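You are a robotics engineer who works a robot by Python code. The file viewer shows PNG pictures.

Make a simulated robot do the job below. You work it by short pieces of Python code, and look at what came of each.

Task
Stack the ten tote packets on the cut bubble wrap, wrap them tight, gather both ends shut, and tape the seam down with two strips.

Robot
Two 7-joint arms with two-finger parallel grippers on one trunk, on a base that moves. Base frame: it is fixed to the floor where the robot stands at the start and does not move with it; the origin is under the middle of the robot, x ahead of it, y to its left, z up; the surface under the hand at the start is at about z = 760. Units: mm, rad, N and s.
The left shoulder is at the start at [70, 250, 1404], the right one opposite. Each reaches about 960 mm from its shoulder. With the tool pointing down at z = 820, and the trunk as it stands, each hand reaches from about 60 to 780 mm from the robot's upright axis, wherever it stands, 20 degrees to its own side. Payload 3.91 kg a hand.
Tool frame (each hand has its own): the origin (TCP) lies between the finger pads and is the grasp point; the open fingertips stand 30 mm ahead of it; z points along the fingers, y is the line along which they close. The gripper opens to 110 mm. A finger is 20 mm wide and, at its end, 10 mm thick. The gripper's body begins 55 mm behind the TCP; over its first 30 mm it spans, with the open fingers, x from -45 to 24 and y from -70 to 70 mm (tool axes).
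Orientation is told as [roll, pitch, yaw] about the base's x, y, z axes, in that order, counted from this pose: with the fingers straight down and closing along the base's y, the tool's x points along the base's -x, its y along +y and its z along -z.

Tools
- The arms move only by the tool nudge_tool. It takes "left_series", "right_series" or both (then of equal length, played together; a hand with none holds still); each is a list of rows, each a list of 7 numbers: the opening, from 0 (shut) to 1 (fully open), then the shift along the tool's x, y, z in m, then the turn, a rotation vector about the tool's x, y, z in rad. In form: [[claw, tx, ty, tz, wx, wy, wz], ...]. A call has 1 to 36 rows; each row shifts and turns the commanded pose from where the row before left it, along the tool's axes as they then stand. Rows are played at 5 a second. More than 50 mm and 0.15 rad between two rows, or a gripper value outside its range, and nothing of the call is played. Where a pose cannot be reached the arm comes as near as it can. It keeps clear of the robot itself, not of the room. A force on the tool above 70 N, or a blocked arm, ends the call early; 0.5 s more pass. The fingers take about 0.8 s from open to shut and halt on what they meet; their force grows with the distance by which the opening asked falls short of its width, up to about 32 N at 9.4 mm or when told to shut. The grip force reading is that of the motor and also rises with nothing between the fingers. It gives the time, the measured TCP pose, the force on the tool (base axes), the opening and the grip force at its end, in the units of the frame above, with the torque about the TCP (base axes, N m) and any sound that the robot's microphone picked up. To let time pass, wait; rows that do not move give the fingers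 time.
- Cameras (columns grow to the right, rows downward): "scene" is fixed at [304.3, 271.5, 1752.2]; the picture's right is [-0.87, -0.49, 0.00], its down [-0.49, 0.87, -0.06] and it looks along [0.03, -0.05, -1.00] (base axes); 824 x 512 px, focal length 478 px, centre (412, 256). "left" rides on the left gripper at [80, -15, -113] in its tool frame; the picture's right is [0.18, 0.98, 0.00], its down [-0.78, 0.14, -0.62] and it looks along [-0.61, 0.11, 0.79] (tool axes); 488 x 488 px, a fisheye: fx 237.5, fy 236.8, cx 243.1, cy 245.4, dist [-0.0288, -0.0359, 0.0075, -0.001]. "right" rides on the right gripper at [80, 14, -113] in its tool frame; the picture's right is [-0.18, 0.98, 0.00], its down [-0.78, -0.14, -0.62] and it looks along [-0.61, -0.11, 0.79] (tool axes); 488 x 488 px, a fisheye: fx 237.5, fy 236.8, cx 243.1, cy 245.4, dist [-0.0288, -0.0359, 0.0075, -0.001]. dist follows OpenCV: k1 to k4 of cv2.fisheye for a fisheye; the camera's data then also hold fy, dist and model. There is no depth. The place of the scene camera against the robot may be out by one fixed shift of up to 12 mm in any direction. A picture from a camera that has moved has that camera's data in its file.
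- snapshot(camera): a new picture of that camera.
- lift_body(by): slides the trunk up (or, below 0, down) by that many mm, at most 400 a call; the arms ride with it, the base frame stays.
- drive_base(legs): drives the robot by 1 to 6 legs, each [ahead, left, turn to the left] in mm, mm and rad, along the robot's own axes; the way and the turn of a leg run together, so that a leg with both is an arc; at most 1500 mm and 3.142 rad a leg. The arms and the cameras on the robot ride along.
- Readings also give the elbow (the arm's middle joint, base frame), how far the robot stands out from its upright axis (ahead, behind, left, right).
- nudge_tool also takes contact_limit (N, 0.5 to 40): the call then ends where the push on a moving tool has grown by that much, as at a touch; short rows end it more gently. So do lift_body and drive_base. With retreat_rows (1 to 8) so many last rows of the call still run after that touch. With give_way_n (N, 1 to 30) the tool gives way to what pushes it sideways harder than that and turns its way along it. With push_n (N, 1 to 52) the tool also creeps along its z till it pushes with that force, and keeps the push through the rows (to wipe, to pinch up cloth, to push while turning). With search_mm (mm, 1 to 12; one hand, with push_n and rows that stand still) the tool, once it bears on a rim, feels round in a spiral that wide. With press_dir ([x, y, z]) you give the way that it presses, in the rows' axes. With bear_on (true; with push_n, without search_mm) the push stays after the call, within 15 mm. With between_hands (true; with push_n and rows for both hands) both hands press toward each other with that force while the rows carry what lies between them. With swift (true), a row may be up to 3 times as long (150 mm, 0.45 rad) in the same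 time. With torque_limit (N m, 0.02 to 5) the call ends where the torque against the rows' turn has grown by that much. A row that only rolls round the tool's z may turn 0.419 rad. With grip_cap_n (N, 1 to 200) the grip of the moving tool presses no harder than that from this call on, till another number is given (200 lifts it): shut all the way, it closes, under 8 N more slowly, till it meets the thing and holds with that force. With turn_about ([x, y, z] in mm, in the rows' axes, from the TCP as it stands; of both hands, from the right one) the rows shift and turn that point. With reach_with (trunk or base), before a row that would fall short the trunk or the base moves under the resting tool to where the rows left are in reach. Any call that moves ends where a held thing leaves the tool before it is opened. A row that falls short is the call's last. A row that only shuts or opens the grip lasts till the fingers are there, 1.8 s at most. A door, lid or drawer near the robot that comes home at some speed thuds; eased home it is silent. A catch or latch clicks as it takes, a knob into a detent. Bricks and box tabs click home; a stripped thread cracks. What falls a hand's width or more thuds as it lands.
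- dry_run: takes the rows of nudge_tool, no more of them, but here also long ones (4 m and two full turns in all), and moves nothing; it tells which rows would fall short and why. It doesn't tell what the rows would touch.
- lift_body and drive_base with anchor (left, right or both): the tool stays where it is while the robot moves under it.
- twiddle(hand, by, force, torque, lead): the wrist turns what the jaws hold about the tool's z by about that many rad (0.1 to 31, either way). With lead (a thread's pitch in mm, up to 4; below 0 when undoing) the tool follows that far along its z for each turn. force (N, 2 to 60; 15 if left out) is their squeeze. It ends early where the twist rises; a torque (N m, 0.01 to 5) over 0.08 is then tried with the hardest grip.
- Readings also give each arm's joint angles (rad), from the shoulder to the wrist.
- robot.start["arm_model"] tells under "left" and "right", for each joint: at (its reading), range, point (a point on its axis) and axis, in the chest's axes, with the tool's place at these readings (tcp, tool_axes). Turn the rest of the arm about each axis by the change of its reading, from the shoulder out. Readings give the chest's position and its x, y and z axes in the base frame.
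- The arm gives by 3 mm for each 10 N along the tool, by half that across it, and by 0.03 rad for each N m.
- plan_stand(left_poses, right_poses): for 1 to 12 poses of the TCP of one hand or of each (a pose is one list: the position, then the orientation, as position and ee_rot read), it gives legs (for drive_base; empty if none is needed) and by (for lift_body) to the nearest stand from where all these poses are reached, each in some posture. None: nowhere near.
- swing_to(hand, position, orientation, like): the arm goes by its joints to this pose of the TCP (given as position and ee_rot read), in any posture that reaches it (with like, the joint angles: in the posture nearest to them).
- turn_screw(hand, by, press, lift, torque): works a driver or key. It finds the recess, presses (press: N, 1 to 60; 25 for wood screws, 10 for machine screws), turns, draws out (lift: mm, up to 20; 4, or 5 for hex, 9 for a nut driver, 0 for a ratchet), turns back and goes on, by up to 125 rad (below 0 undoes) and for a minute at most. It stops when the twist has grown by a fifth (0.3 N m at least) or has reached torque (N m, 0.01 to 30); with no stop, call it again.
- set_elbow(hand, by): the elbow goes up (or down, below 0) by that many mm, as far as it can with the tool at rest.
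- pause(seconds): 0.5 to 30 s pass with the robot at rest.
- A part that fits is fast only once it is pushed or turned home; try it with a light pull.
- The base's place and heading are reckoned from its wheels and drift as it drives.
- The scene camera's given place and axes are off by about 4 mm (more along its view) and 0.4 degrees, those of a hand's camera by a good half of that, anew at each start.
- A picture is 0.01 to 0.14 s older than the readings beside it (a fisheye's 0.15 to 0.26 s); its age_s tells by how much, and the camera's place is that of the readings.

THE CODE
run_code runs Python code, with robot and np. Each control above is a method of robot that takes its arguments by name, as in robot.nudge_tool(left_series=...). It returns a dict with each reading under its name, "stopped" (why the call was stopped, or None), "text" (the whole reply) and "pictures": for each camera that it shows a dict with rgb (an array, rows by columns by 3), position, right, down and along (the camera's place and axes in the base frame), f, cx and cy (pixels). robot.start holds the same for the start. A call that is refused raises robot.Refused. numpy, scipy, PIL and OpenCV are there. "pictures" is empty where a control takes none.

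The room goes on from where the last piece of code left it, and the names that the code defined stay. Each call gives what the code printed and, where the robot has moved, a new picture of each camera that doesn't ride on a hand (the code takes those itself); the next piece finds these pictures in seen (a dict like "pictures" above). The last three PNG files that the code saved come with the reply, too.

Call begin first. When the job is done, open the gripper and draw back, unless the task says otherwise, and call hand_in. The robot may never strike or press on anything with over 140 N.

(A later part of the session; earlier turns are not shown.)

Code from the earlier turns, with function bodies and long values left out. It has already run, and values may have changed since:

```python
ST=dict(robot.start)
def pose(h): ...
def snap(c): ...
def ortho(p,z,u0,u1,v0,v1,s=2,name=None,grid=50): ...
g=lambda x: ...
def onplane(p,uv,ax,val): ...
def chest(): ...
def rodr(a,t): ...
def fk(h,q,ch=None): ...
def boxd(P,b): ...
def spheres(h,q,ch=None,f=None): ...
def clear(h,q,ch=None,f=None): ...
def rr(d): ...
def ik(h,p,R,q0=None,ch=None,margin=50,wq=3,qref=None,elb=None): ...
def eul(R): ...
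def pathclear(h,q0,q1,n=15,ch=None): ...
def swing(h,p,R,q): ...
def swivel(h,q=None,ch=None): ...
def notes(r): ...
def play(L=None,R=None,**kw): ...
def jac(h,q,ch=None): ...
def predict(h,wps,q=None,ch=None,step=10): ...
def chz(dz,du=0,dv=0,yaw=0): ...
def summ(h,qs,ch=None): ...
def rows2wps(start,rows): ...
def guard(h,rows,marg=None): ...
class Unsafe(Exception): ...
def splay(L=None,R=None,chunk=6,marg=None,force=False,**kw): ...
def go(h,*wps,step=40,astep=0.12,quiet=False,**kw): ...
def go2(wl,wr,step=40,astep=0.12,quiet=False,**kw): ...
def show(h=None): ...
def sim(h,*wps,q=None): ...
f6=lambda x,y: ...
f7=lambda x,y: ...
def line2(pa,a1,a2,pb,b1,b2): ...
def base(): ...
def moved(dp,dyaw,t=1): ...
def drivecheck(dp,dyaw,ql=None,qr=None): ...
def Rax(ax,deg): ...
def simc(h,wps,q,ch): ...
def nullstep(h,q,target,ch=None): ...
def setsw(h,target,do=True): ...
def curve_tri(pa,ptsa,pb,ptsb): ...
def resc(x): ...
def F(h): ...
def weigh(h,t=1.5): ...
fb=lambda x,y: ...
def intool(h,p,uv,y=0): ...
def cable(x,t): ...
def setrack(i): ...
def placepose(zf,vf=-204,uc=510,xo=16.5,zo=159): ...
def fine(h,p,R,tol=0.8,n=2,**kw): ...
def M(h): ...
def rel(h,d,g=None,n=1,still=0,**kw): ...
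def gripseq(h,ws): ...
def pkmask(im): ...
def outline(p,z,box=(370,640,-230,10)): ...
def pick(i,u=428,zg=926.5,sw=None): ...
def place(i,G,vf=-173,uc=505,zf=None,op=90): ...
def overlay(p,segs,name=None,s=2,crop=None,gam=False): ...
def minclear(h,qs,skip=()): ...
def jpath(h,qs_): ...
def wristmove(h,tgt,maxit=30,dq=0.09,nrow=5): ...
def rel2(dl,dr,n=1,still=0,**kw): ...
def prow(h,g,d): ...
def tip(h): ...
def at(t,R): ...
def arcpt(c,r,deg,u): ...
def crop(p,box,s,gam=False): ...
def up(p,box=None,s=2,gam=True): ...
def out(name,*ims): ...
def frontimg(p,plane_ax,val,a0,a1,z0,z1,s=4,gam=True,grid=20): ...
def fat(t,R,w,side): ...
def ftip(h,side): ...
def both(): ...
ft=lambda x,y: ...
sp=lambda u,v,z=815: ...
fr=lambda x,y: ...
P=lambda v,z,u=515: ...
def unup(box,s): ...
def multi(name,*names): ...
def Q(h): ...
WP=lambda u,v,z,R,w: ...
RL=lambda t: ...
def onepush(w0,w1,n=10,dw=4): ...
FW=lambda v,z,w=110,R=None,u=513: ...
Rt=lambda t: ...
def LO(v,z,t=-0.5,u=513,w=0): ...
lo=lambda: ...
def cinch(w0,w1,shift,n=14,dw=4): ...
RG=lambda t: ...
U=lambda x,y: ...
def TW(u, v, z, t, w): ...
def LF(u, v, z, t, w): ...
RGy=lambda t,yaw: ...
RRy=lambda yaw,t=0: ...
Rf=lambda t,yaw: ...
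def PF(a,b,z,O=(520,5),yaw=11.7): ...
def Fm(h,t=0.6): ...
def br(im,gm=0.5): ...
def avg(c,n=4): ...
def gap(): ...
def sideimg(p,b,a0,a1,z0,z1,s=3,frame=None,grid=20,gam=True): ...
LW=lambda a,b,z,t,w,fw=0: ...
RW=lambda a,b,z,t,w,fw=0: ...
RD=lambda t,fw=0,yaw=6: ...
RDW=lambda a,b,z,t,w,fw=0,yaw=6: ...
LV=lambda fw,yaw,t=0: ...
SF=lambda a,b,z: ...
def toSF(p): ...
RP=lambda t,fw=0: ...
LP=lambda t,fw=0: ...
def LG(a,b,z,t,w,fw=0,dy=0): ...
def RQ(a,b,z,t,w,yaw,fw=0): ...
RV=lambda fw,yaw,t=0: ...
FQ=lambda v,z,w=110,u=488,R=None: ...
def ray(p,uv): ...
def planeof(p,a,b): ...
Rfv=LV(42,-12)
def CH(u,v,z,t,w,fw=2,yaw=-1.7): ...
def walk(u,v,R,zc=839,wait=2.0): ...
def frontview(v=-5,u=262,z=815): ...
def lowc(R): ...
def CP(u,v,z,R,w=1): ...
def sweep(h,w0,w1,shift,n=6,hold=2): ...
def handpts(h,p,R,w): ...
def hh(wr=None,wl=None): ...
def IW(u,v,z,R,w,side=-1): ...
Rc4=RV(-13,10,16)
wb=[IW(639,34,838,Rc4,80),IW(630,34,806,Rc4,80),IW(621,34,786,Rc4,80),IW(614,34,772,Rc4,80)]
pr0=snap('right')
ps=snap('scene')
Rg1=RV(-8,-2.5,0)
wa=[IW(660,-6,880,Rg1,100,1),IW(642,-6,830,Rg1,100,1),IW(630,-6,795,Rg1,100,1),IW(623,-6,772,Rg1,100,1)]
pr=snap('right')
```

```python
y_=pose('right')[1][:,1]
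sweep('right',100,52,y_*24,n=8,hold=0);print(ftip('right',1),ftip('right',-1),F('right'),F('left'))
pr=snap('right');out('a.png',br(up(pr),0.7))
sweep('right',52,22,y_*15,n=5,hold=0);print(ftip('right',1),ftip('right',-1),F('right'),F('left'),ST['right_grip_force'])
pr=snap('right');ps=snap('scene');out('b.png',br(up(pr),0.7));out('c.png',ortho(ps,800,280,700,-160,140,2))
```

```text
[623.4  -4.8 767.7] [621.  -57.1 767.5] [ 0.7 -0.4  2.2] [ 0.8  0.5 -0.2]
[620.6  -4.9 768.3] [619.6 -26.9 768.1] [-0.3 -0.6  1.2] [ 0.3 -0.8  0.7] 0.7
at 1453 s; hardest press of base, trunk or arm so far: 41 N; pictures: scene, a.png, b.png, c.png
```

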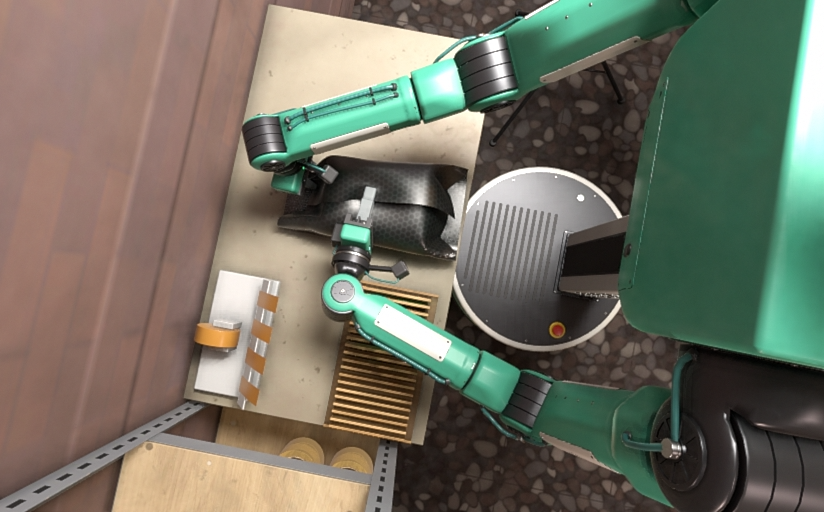

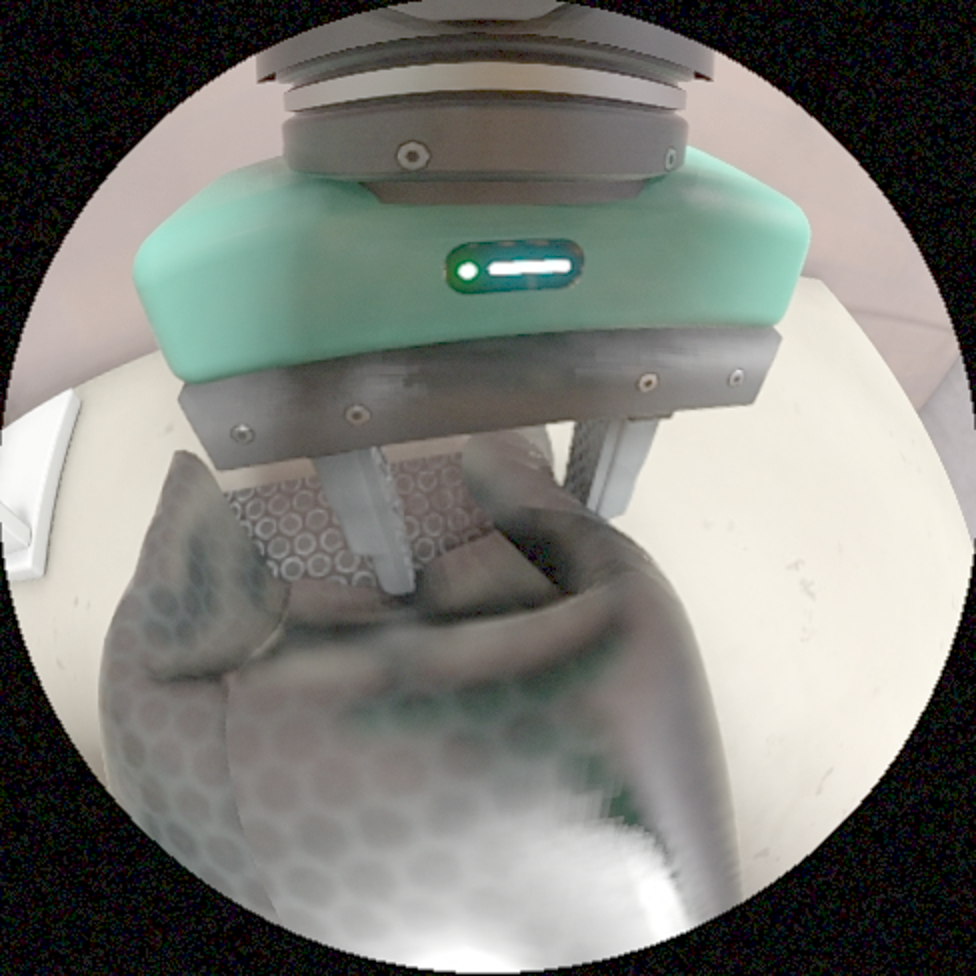

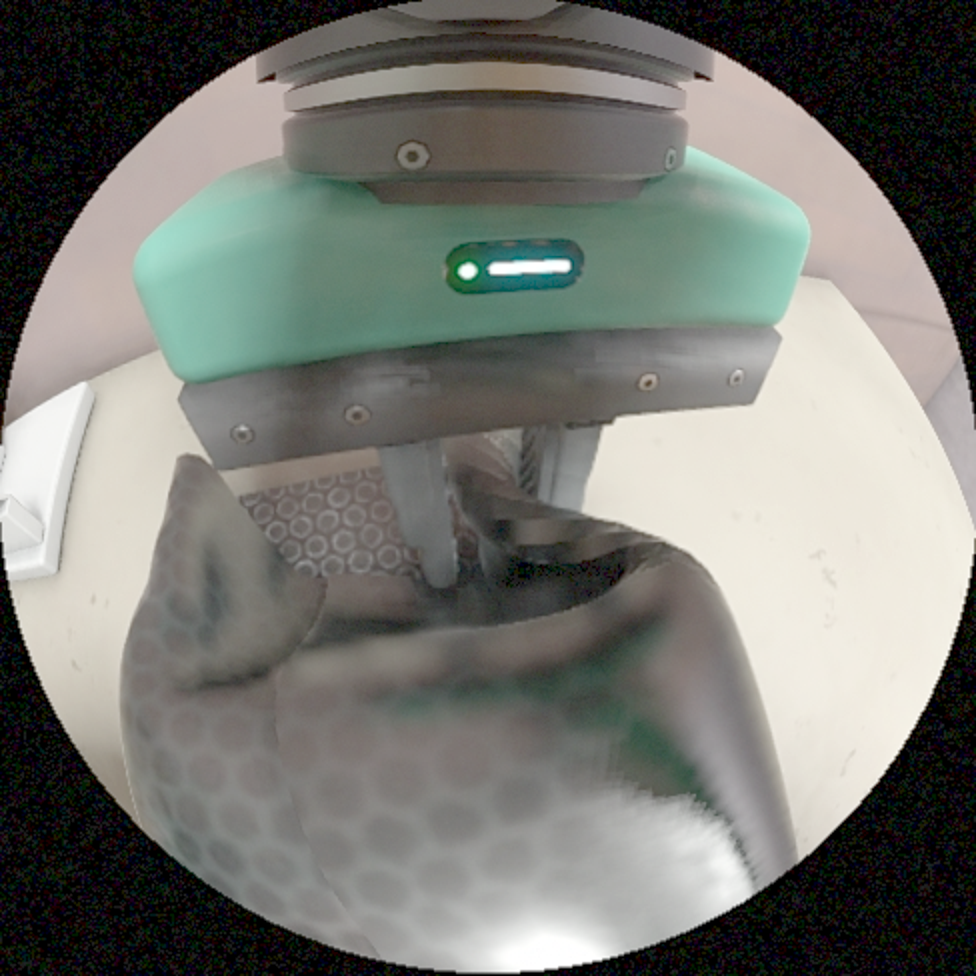

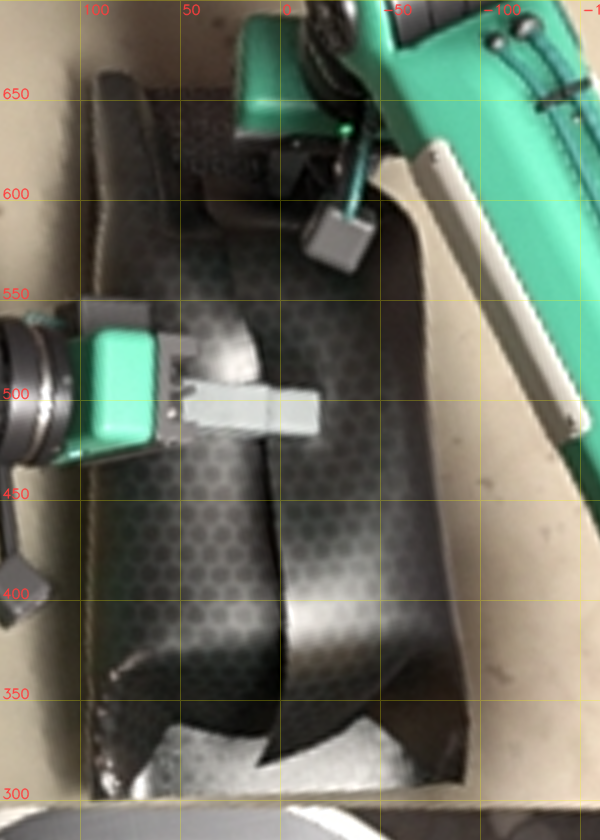

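```python
rel('right',(0,0,1.5),n=1)
gripseq('right',[0,0]);show('right')
pr=snap('right');out('a.png',br(up(pr),0.7))
rel('right',(0,-14,0),n=4)
gripseq('right',[26])
p=tip('right')
go('right',WP(p[0]+6,p[1],815,Rg1,26),WP(650,-20,860,Rg1,50),WP(675,0,880,RV(0,0,3),100),step=25)
pr=avg('right',2);ps=snap('scene')
out('b.png',br(up(pr),0.7));out('c.png',ortho(ps,800,280,700,-160,140,2))
```

```text
right p [625.1 -17.8 799.2] z [-0.15, 0.01, -0.99] y [0.04, 1.0, 0.0] F [ 0.6 -0.7  0.7] w 8.0 gf 18.7 elb [ 320.8 -179.9 1033.6] sw 11.4 q [0.64, -0.15, -0.48, 0.86, 0.25, -1.62, 0.51] {'soft': 72}
right p [674.9  -2.7 911.4] z [0.01, 0.06, -1.0] y [0.0, 1.0, 0.06] F [ 0.3 -0.4  0.8] w 99.7 gf 0.0 elb [ 345.  -181.4 1053.4] sw 12.2 q [0.72, -0.15, -0.47, 1.05, 0.25, -1.72, 0.5] {'soft': 72}
at 1460 s; hardest press of base, trunk or arm so far: 41 N; pictures: scene, a.png, b.png, c.png
```

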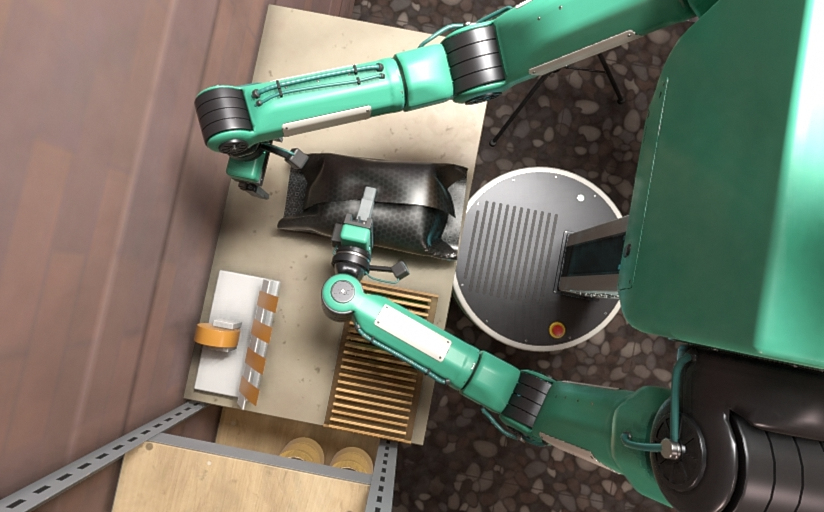

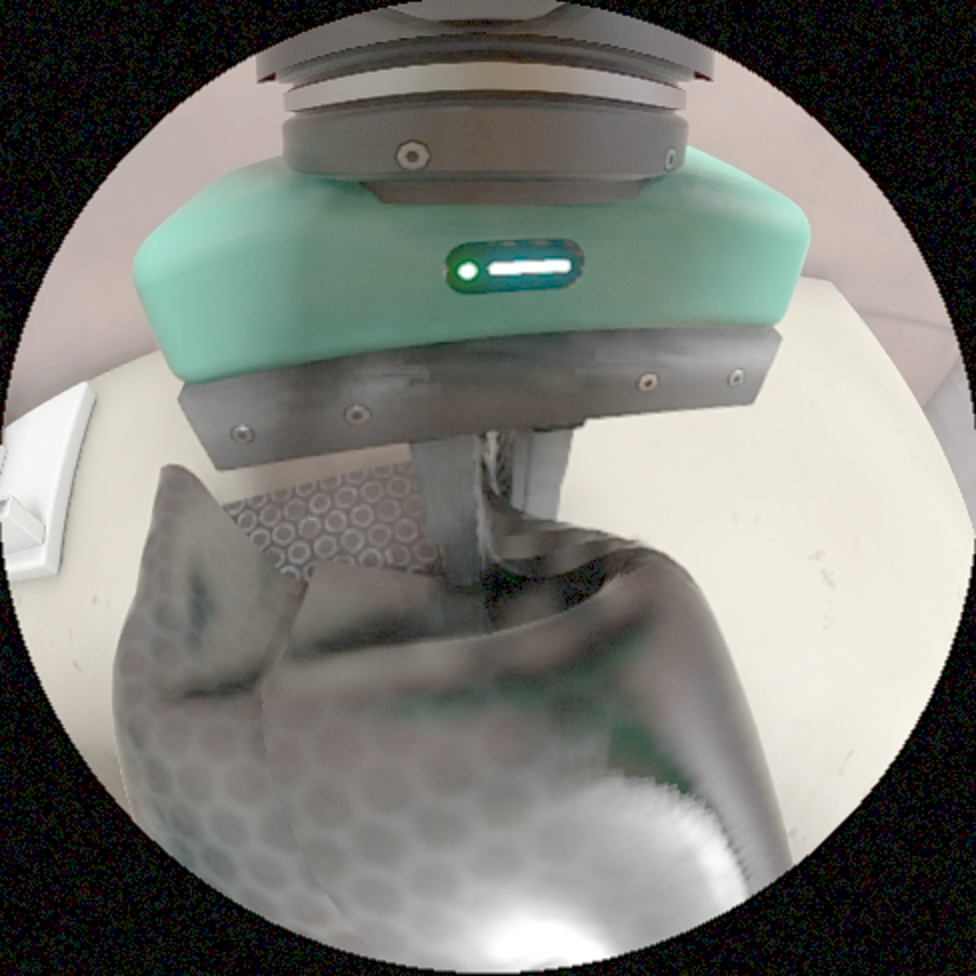

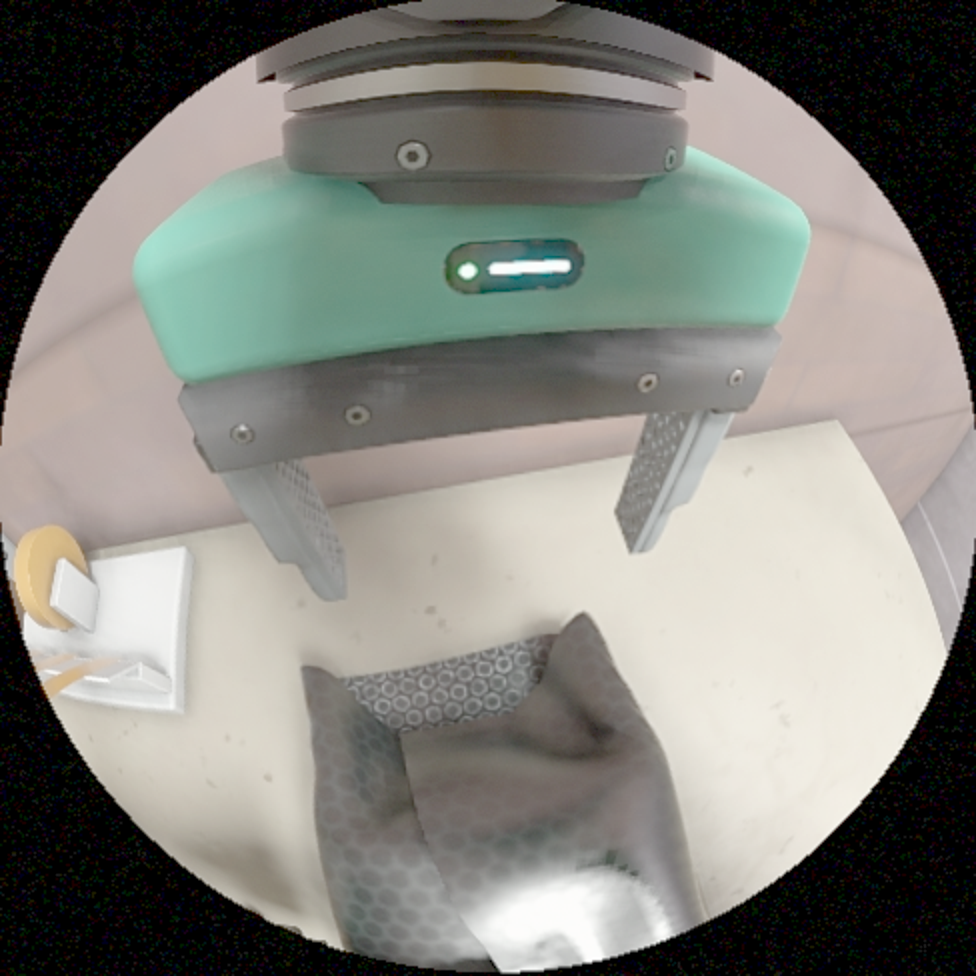

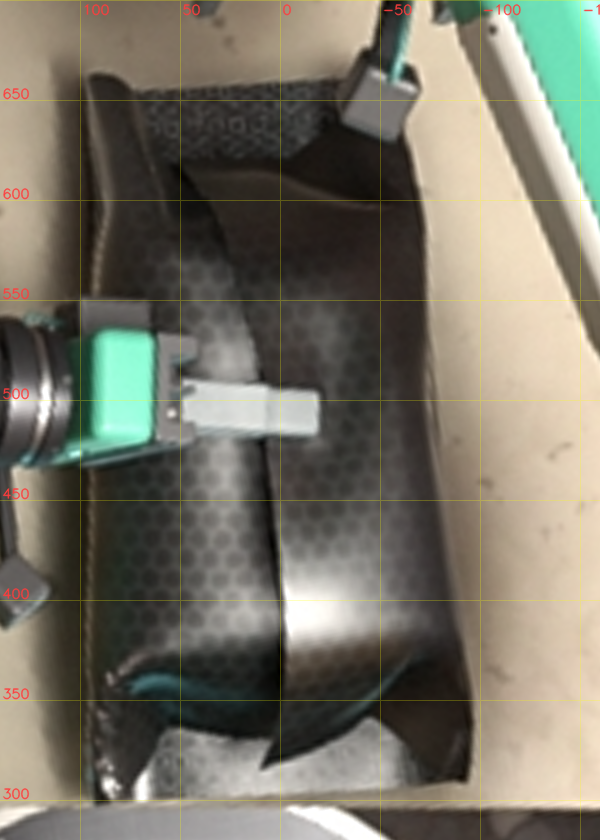

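```python
go('right',WP(600,-110,900,RV(5,0,15),40),WP(520,-130,880,RV(10,0,25),30))
pr=snap('right');out('a.png',br(up(pr),0.7))
gripseq('left',[14,14])
pl=snap('left');out('b.png',br(up(pl),0.7))
go('left',WP(489,10,857,RGy(68,-0.5),24),WP(489,25,864,RGy(66,-0.5),24),step=6)
pl=snap('left');pr=snap('right');out('c.png',br(up(pl),0.7)[300:900,200:800],br(up(pr),0.7)[300:900,0:600])
```

```text
right p [ 515.4 -145.4  906.5] z [0.15, 0.42, -0.9] y [-0.08, 0.91, 0.41] F [-0.8 -0.4  0.1] w 30.2 gf 0.1 elb [ 146.7 -302.3  948.4] sw 11.4 q [0.14, 0.15, -0.19, 1.87, 0.57, -1.7, 0.3] {'soft': 59}
left p [489.5  51.7 874.2] z [-0.0, -0.91, -0.41] y [0.0, 0.41, -0.91] F [-0.6  0.7  0.7] w 23.6 gf 0.0 elb [133.9 341.  955.1] sw 20.9 q [0.12, 0.24, -0.33, 1.59, 1.38, -1.3, 0.18] {'rack': 62, 'divid': 62, 'tape': 78}
at 1465 s; hardest press of base, trunk or arm so far: 41 N; pictures: scene, a.png, b.png, c.png
```

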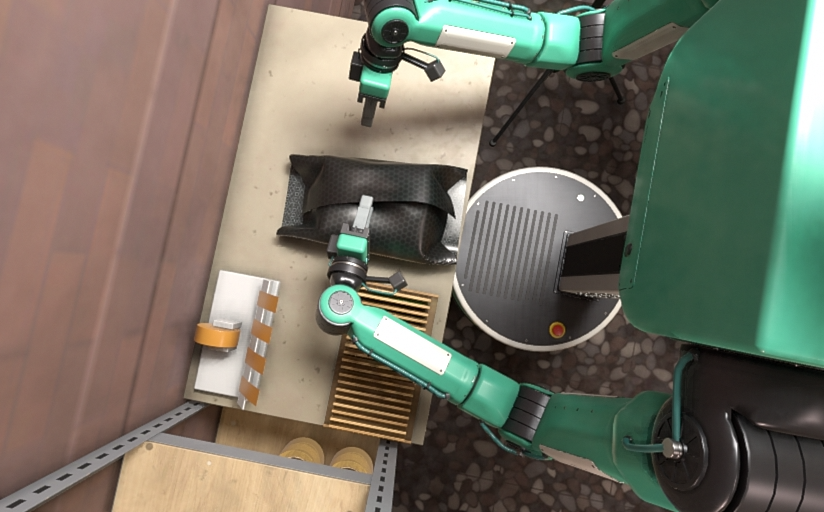

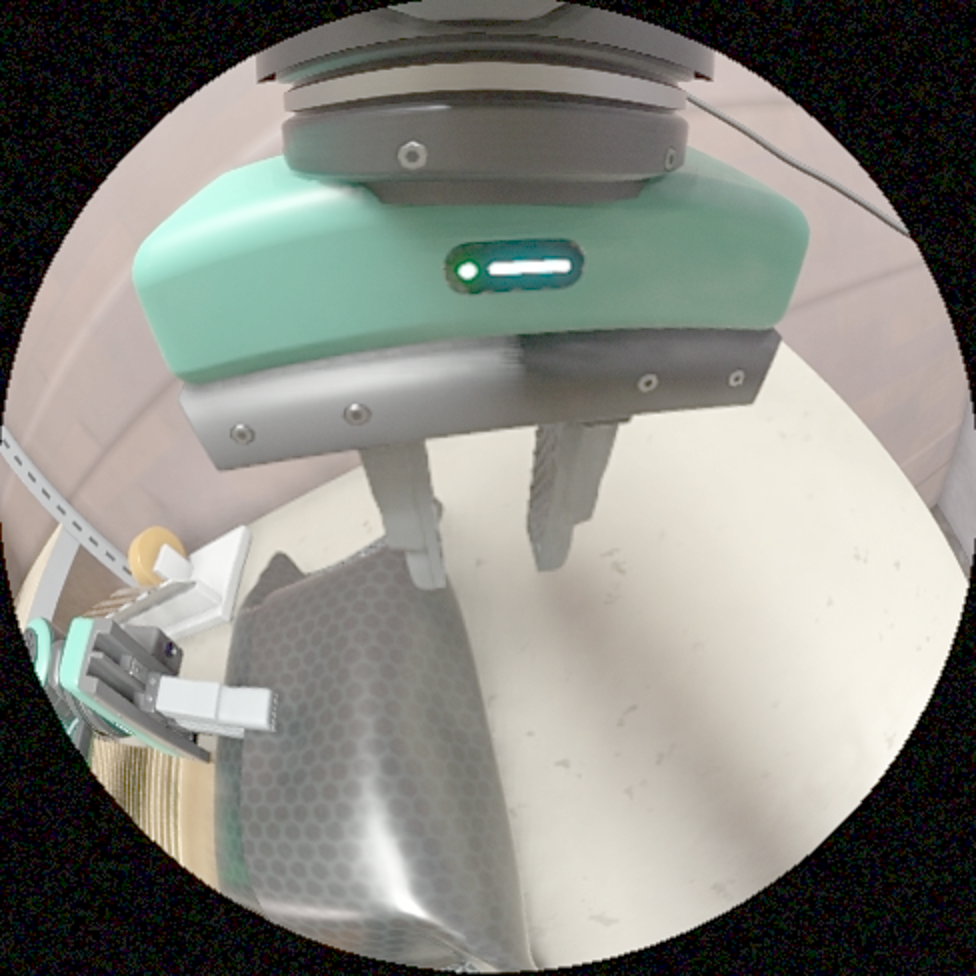

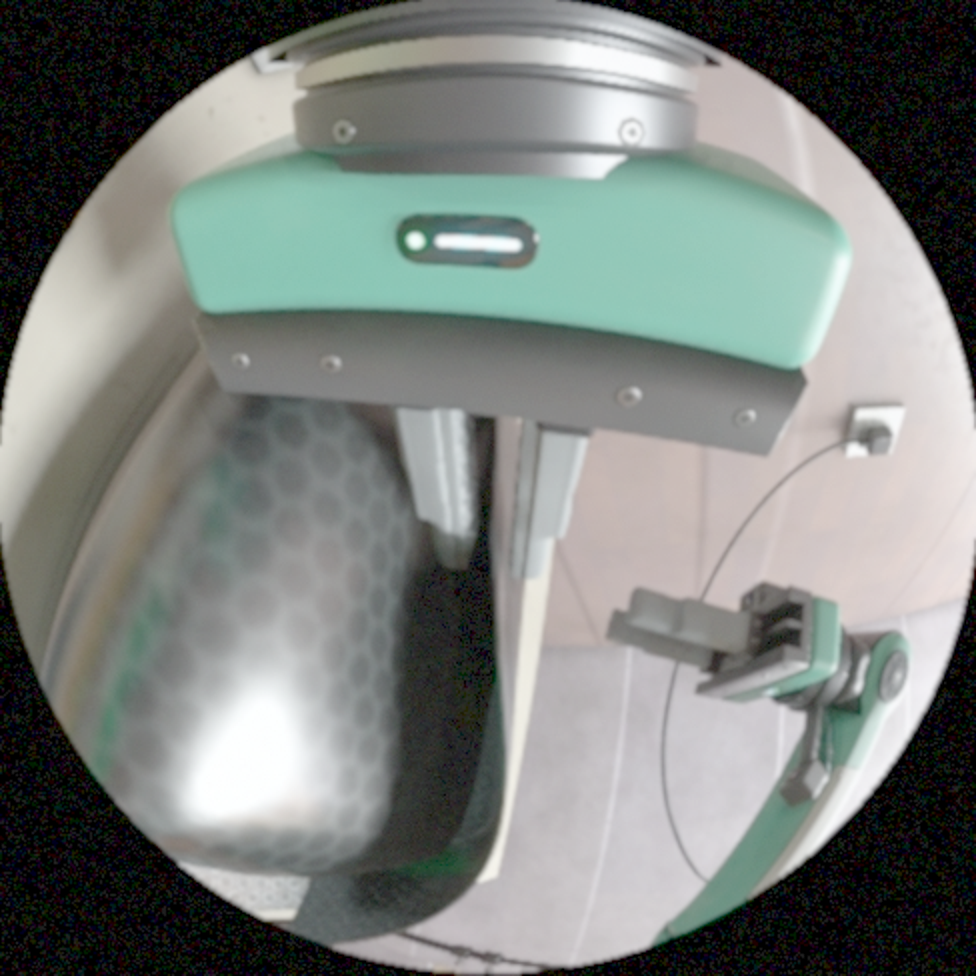

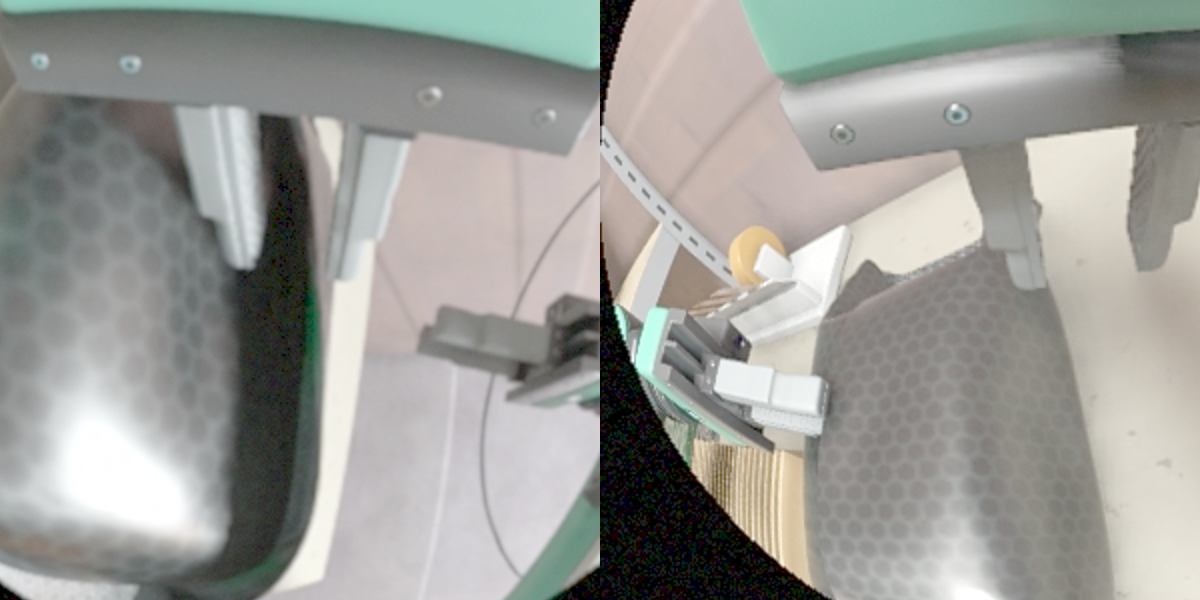

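```python
Rgd=RV(6,0,32)
w=[WP(480,-70,905,Rgd,1),WP(462,-12,890,Rgd,1)]
print([hh(x,(*pose('left'),24)) for x in w]);sim('right',*w)
go('right',*w,step=25)
go('left',WP(489,34,874,RGy(62,-0.5),20),WP(495,75,900,RGy(50,-1),20),step=10)
pl=snap('left');out('a.png',br(up(pl),0.7))
go('right',WP(464,-6,872,Rgd,1),WP(466,2,852,Rgd,1),step=6);print(Fm('right'))
pl=snap('left');ps=snap('scene');out('b.png',br(up(pl),0.7));out('c.png',ortho(ps,800,280,700,-160,140,2))
```

```text
[78, 21]
right {'soft': 59, 'soft2': 90} lim [1.22, 0.39, 2.24, 0.57, 2.26, 0.25, 2.57] q [0.07, -0.02, -0.32, 1.92, 0.5, -1.69, 0.43] elb [ 115.2 -238.7  941.4] 0.5
right p [459.5 -25.4 915.8] z [0.09, 0.53, -0.84] y [-0.05, 0.85, 0.53] F [0.  0.3 0.1] w 0.0 gf 23.7 elb [ 114.6 -239.1  940.7] sw 0.9 q [0.06, -0.01, -0.33, 1.94, 0.51, -1.68, 0.44] {'soft': 71}
left p [494.5  96.5 919.9] z [-0.02, -0.76, -0.64] y [0.01, 0.64, -0.76] F [ 0.5 -0.9  0.3] w 20.9 gf 0.1 elb [161.1 389.  976.1] sw 29.3 q [0.2, 0.37, -0.38, 1.77, 1.21, -1.42, 0.45] {}
right p [463.4 -14.1 876.8] z [0.09, 0.53, -0.84] y [-0.06, 0.85, 0.53] F [-0.9  0.2  0. ] w 0.0 gf 23.4 elb [ 110.1 -239.6  940.8] sw 0.5 q [0.05, -0.01, -0.35, 1.84, 0.5, -1.58, 0.4] {'soft': 71}
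(array([-1.1,  0.6,  0.7]), array([-19.,   6.,  10.]))
at 1474 s; hardest press of base, trunk or arm so far: 41 N; pictures: scene, a.png, b.png, c.png
```

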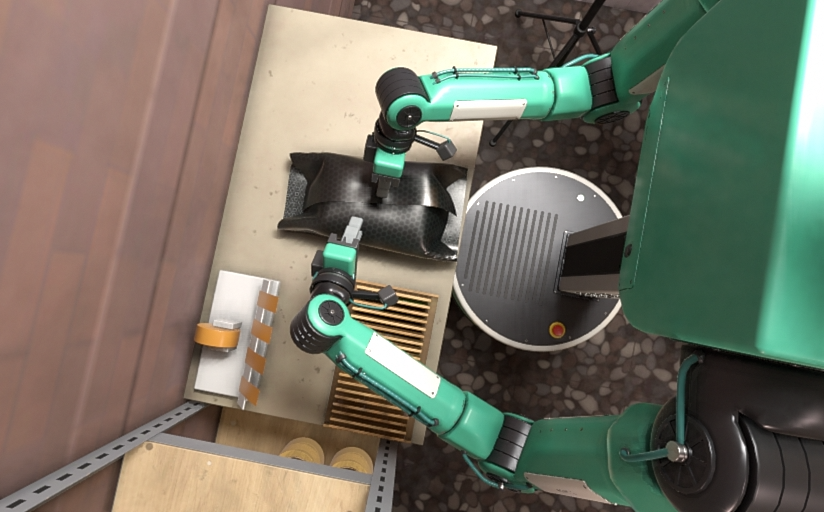

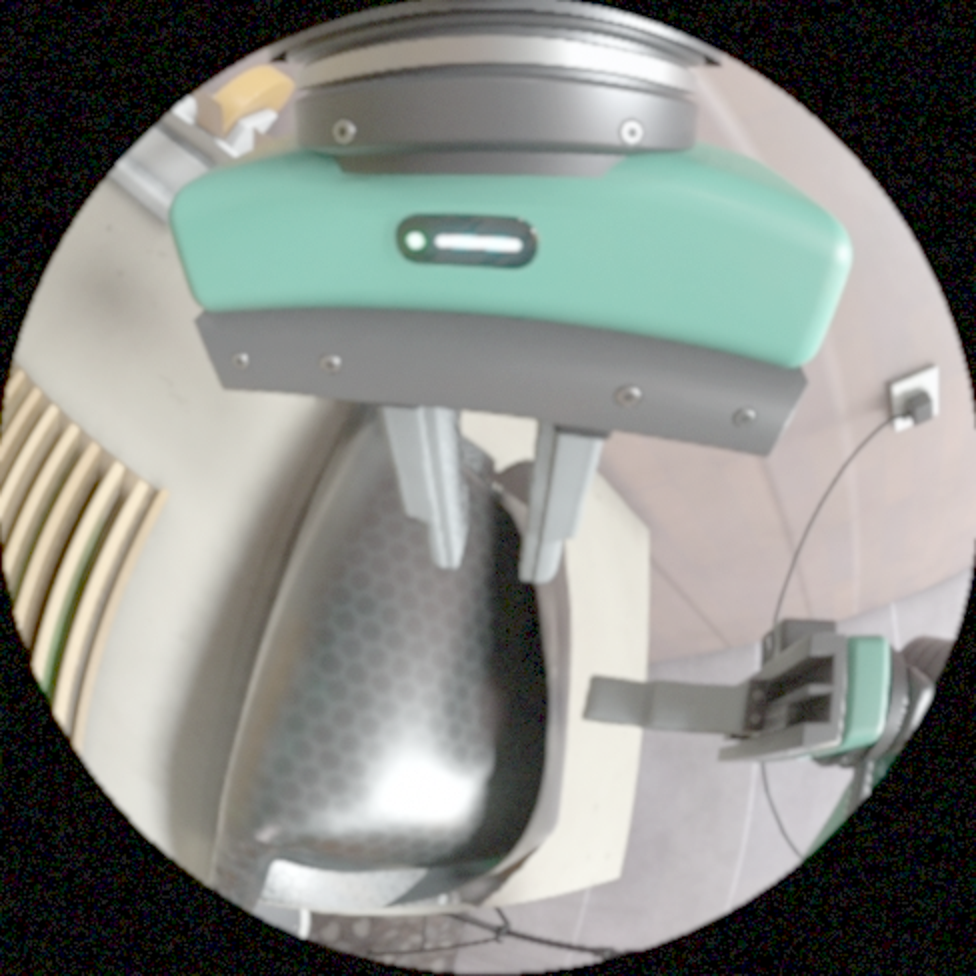

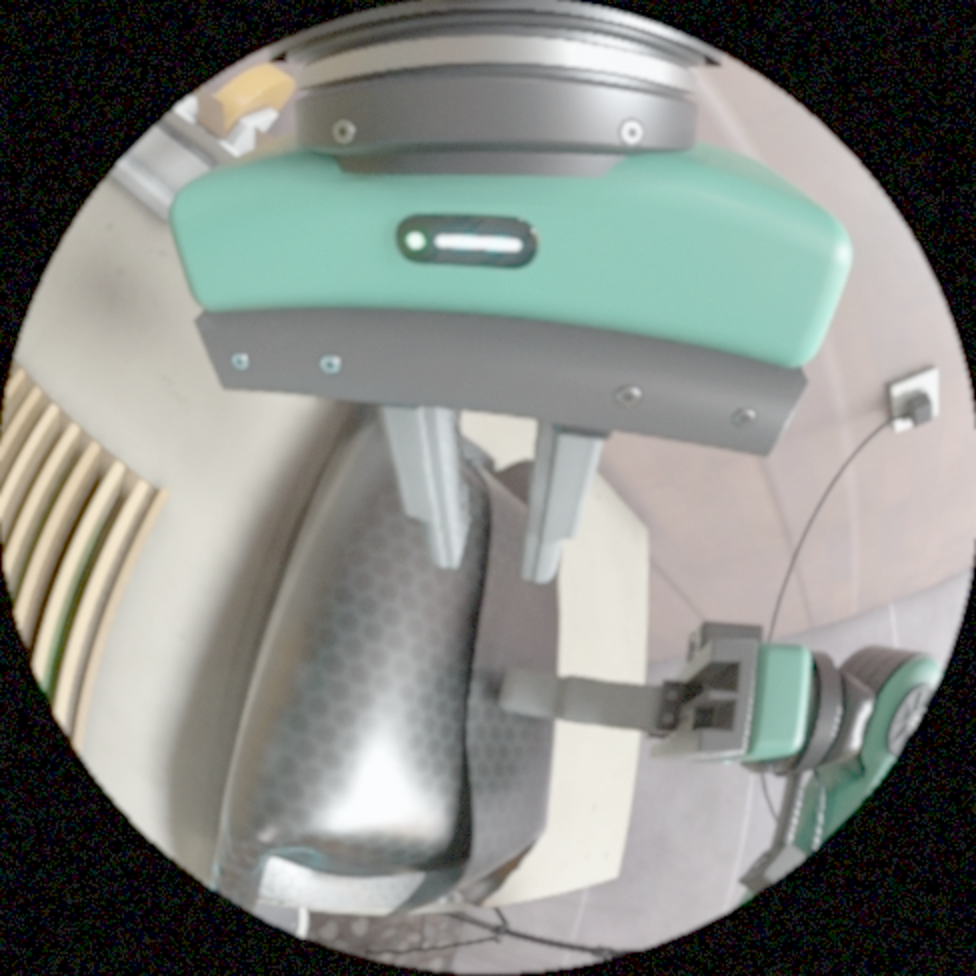

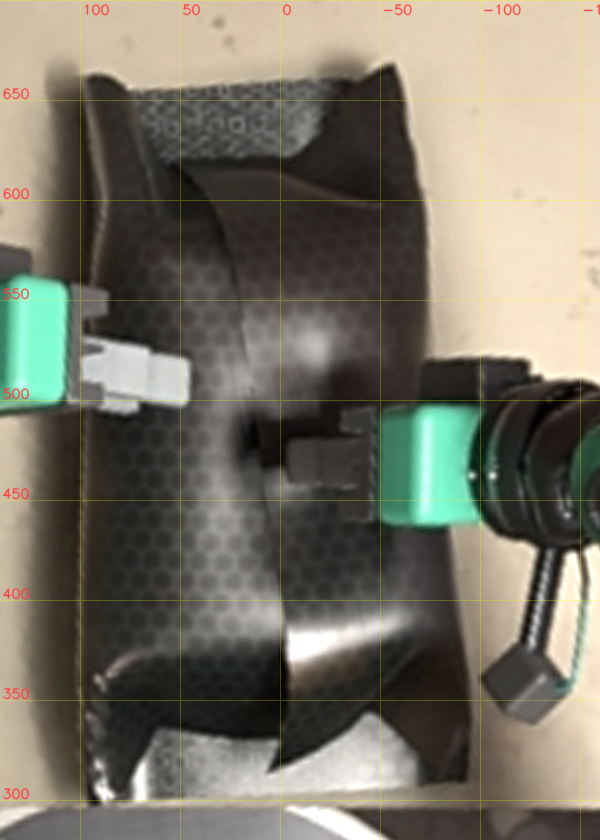

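```python
w=[WP(420,135,925,LV(15,-5,15),30),WP(300,80,905,LV(35,-10,5),80),WP(255,10,850,Rfv,110),WP(255,0,800,LV(48,-12),110)]
setsw('left',36)
sim('left',*w)
go('left',w[0],quiet=True);go('left',w[1],quiet=True);go('left',w[2]);pl0=avg('left',2);go('left',w[3])
pl=avg('left',2)
out('a.png',br(up(pl0),0.7));out('b.png',br(up(pl),0.7));out('c.png',br(frontimg(pl,0,325,-130,130,745,885,4),0.65))
```

```text
left swivel 36.1 dz 14.4
left {'post1': 88, 'board': 97, 'tape': 79} lim [0.93, 0.8, 1.3, 0.08, 1.58, 0.45, 1.77] q [-0.22, 0.4, -1.26, 2.01, -0.87, -1.2, 1.23] elb [ -6.4 389.7 970.8] -10.8
left p [236.6  14.9 872.7] z [0.65, -0.14, -0.75] y [0.21, 0.98, 0.0] F [-0.5 -0.3  1.1] w 109.6 gf 0.0 elb [ -1.7 392.7 973.5] sw -7.0 q [-0.2, 0.41, -1.25, 2.19, -0.7, -1.37, 1.06] {}
left p [232.4   6.9 821.2] z [0.73, -0.15, -0.67] y [0.2, 0.98, 0.0] F [0.3 0.2 0.1] w 109.6 gf 0.1 elb [ -2.6 390.5 974.2] sw -10.4 q [-0.21, 0.41, -1.28, 2.01, -0.87, -1.21, 1.25] {}
at 1480 s; hardest press of base, trunk or arm so far: 41 N; pictures: scene, a.png, b.png, c.png
```

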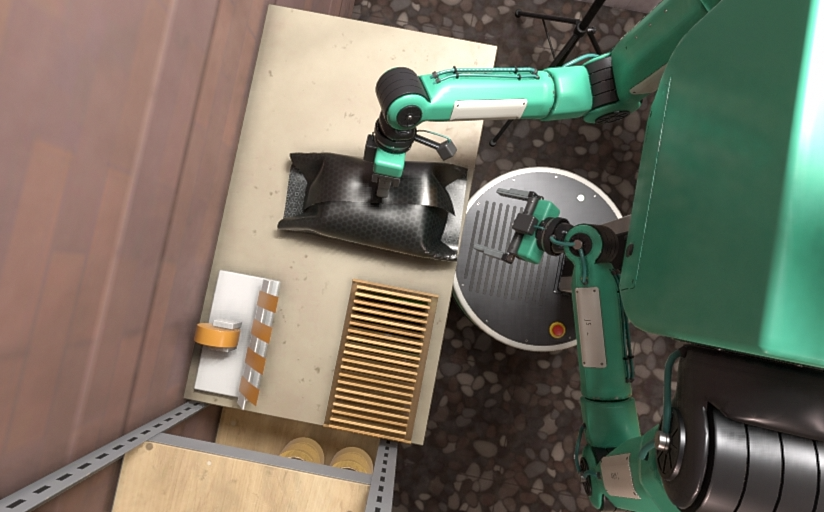

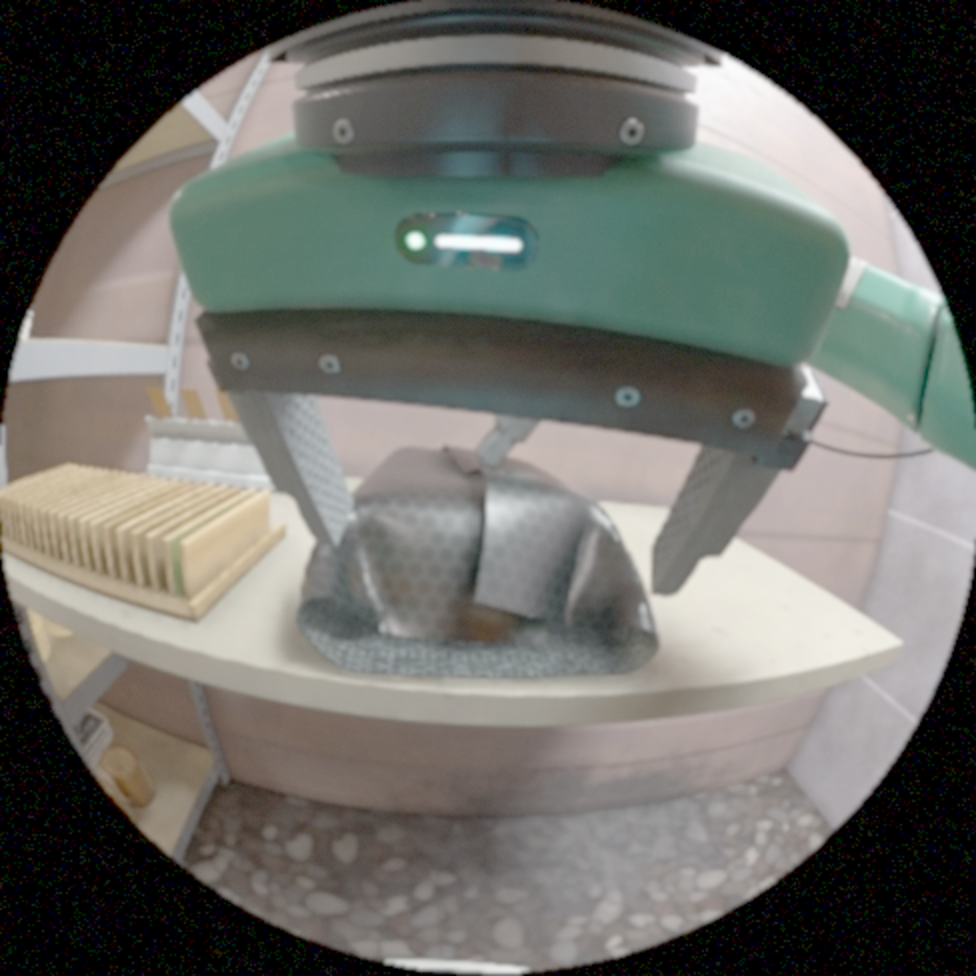

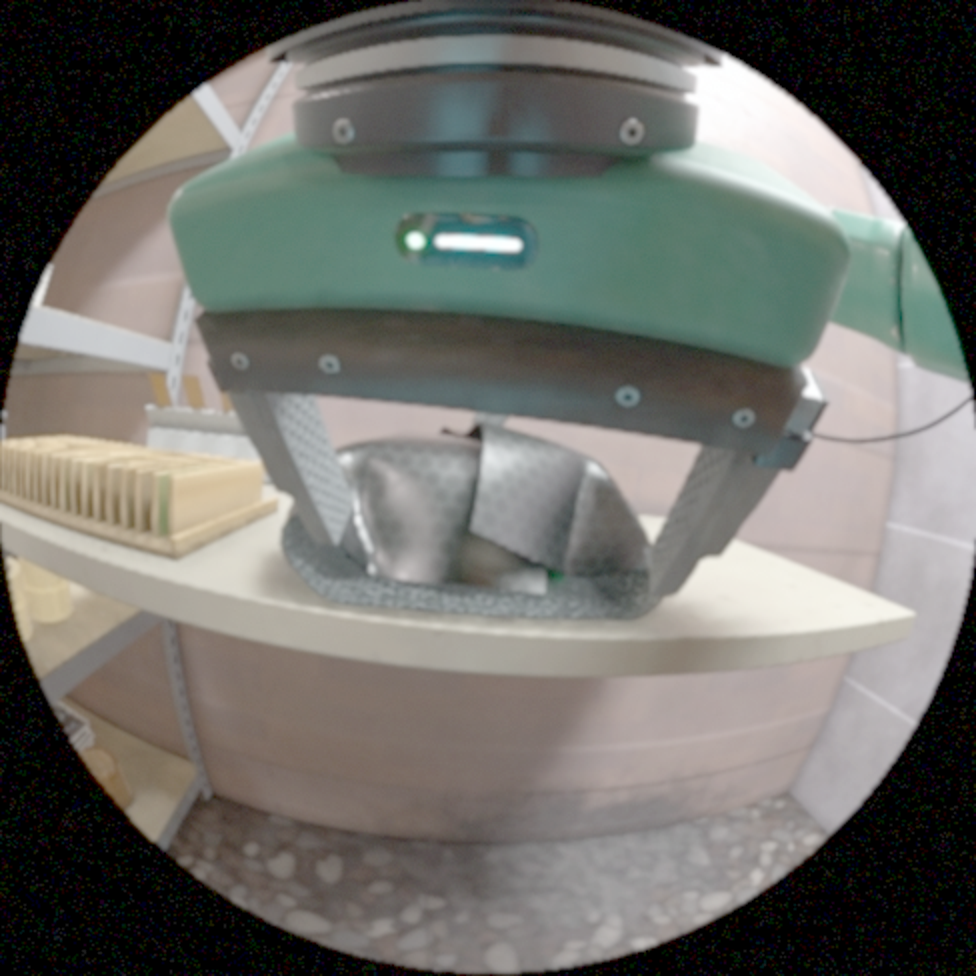

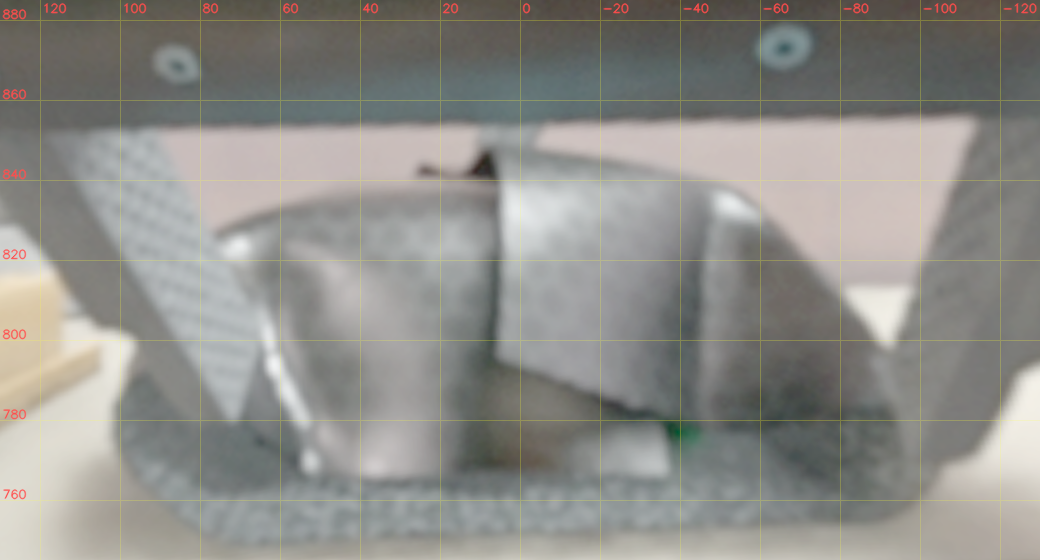

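```python
Re=LV(16,0,12)
wa=[WP(250,30,850,Rfv,1),WP(285,120,850,LV(28,-5,8),1),WP(316,118,815,Re,1),WP(316,116,785,Re,1)]
wb=[WP(320,90,780,Re,1),WP(326,65,778,Re,1),WP(333,48,778,Re,1)]
sim('left',*wa,*wb)
for x in wa: go('left',x,quiet=True)
pl=snap('left');out('a.png',br(up(pl),0.7))
go('left',*wb,step=8)
pl=snap('left');ps=snap('scene');out('b.png',br(up(pl),0.7));out('c.png',ortho(ps,800,280,700,-160,140,2))
```

```text
left {'rack': 79, 'divid': 79} lim [0.93, 0.81, 1.29, 0.16, 1.99, 0.66, 1.76] q [0.03, 0.47, -0.99, 2.04, 0.14, -1.33, 1.04] elb [ 88.7 414.8 976.7] 27.4
left p [323.9  54.3 804.8] z [0.27, -0.2, -0.94] y [0.06, 0.98, -0.19] F [0.  0.6 0.4] w 0.0 gf 25.4 elb [ 83.4 415.2 971.9] sw 26.0 q [0.01, 0.46, -0.99, 2.04, 0.12, -1.34, 1.04] {}
at 1487 s; hardest press of base, trunk or arm so far: 41 N; pictures: scene, a.png, b.png, c.png
```

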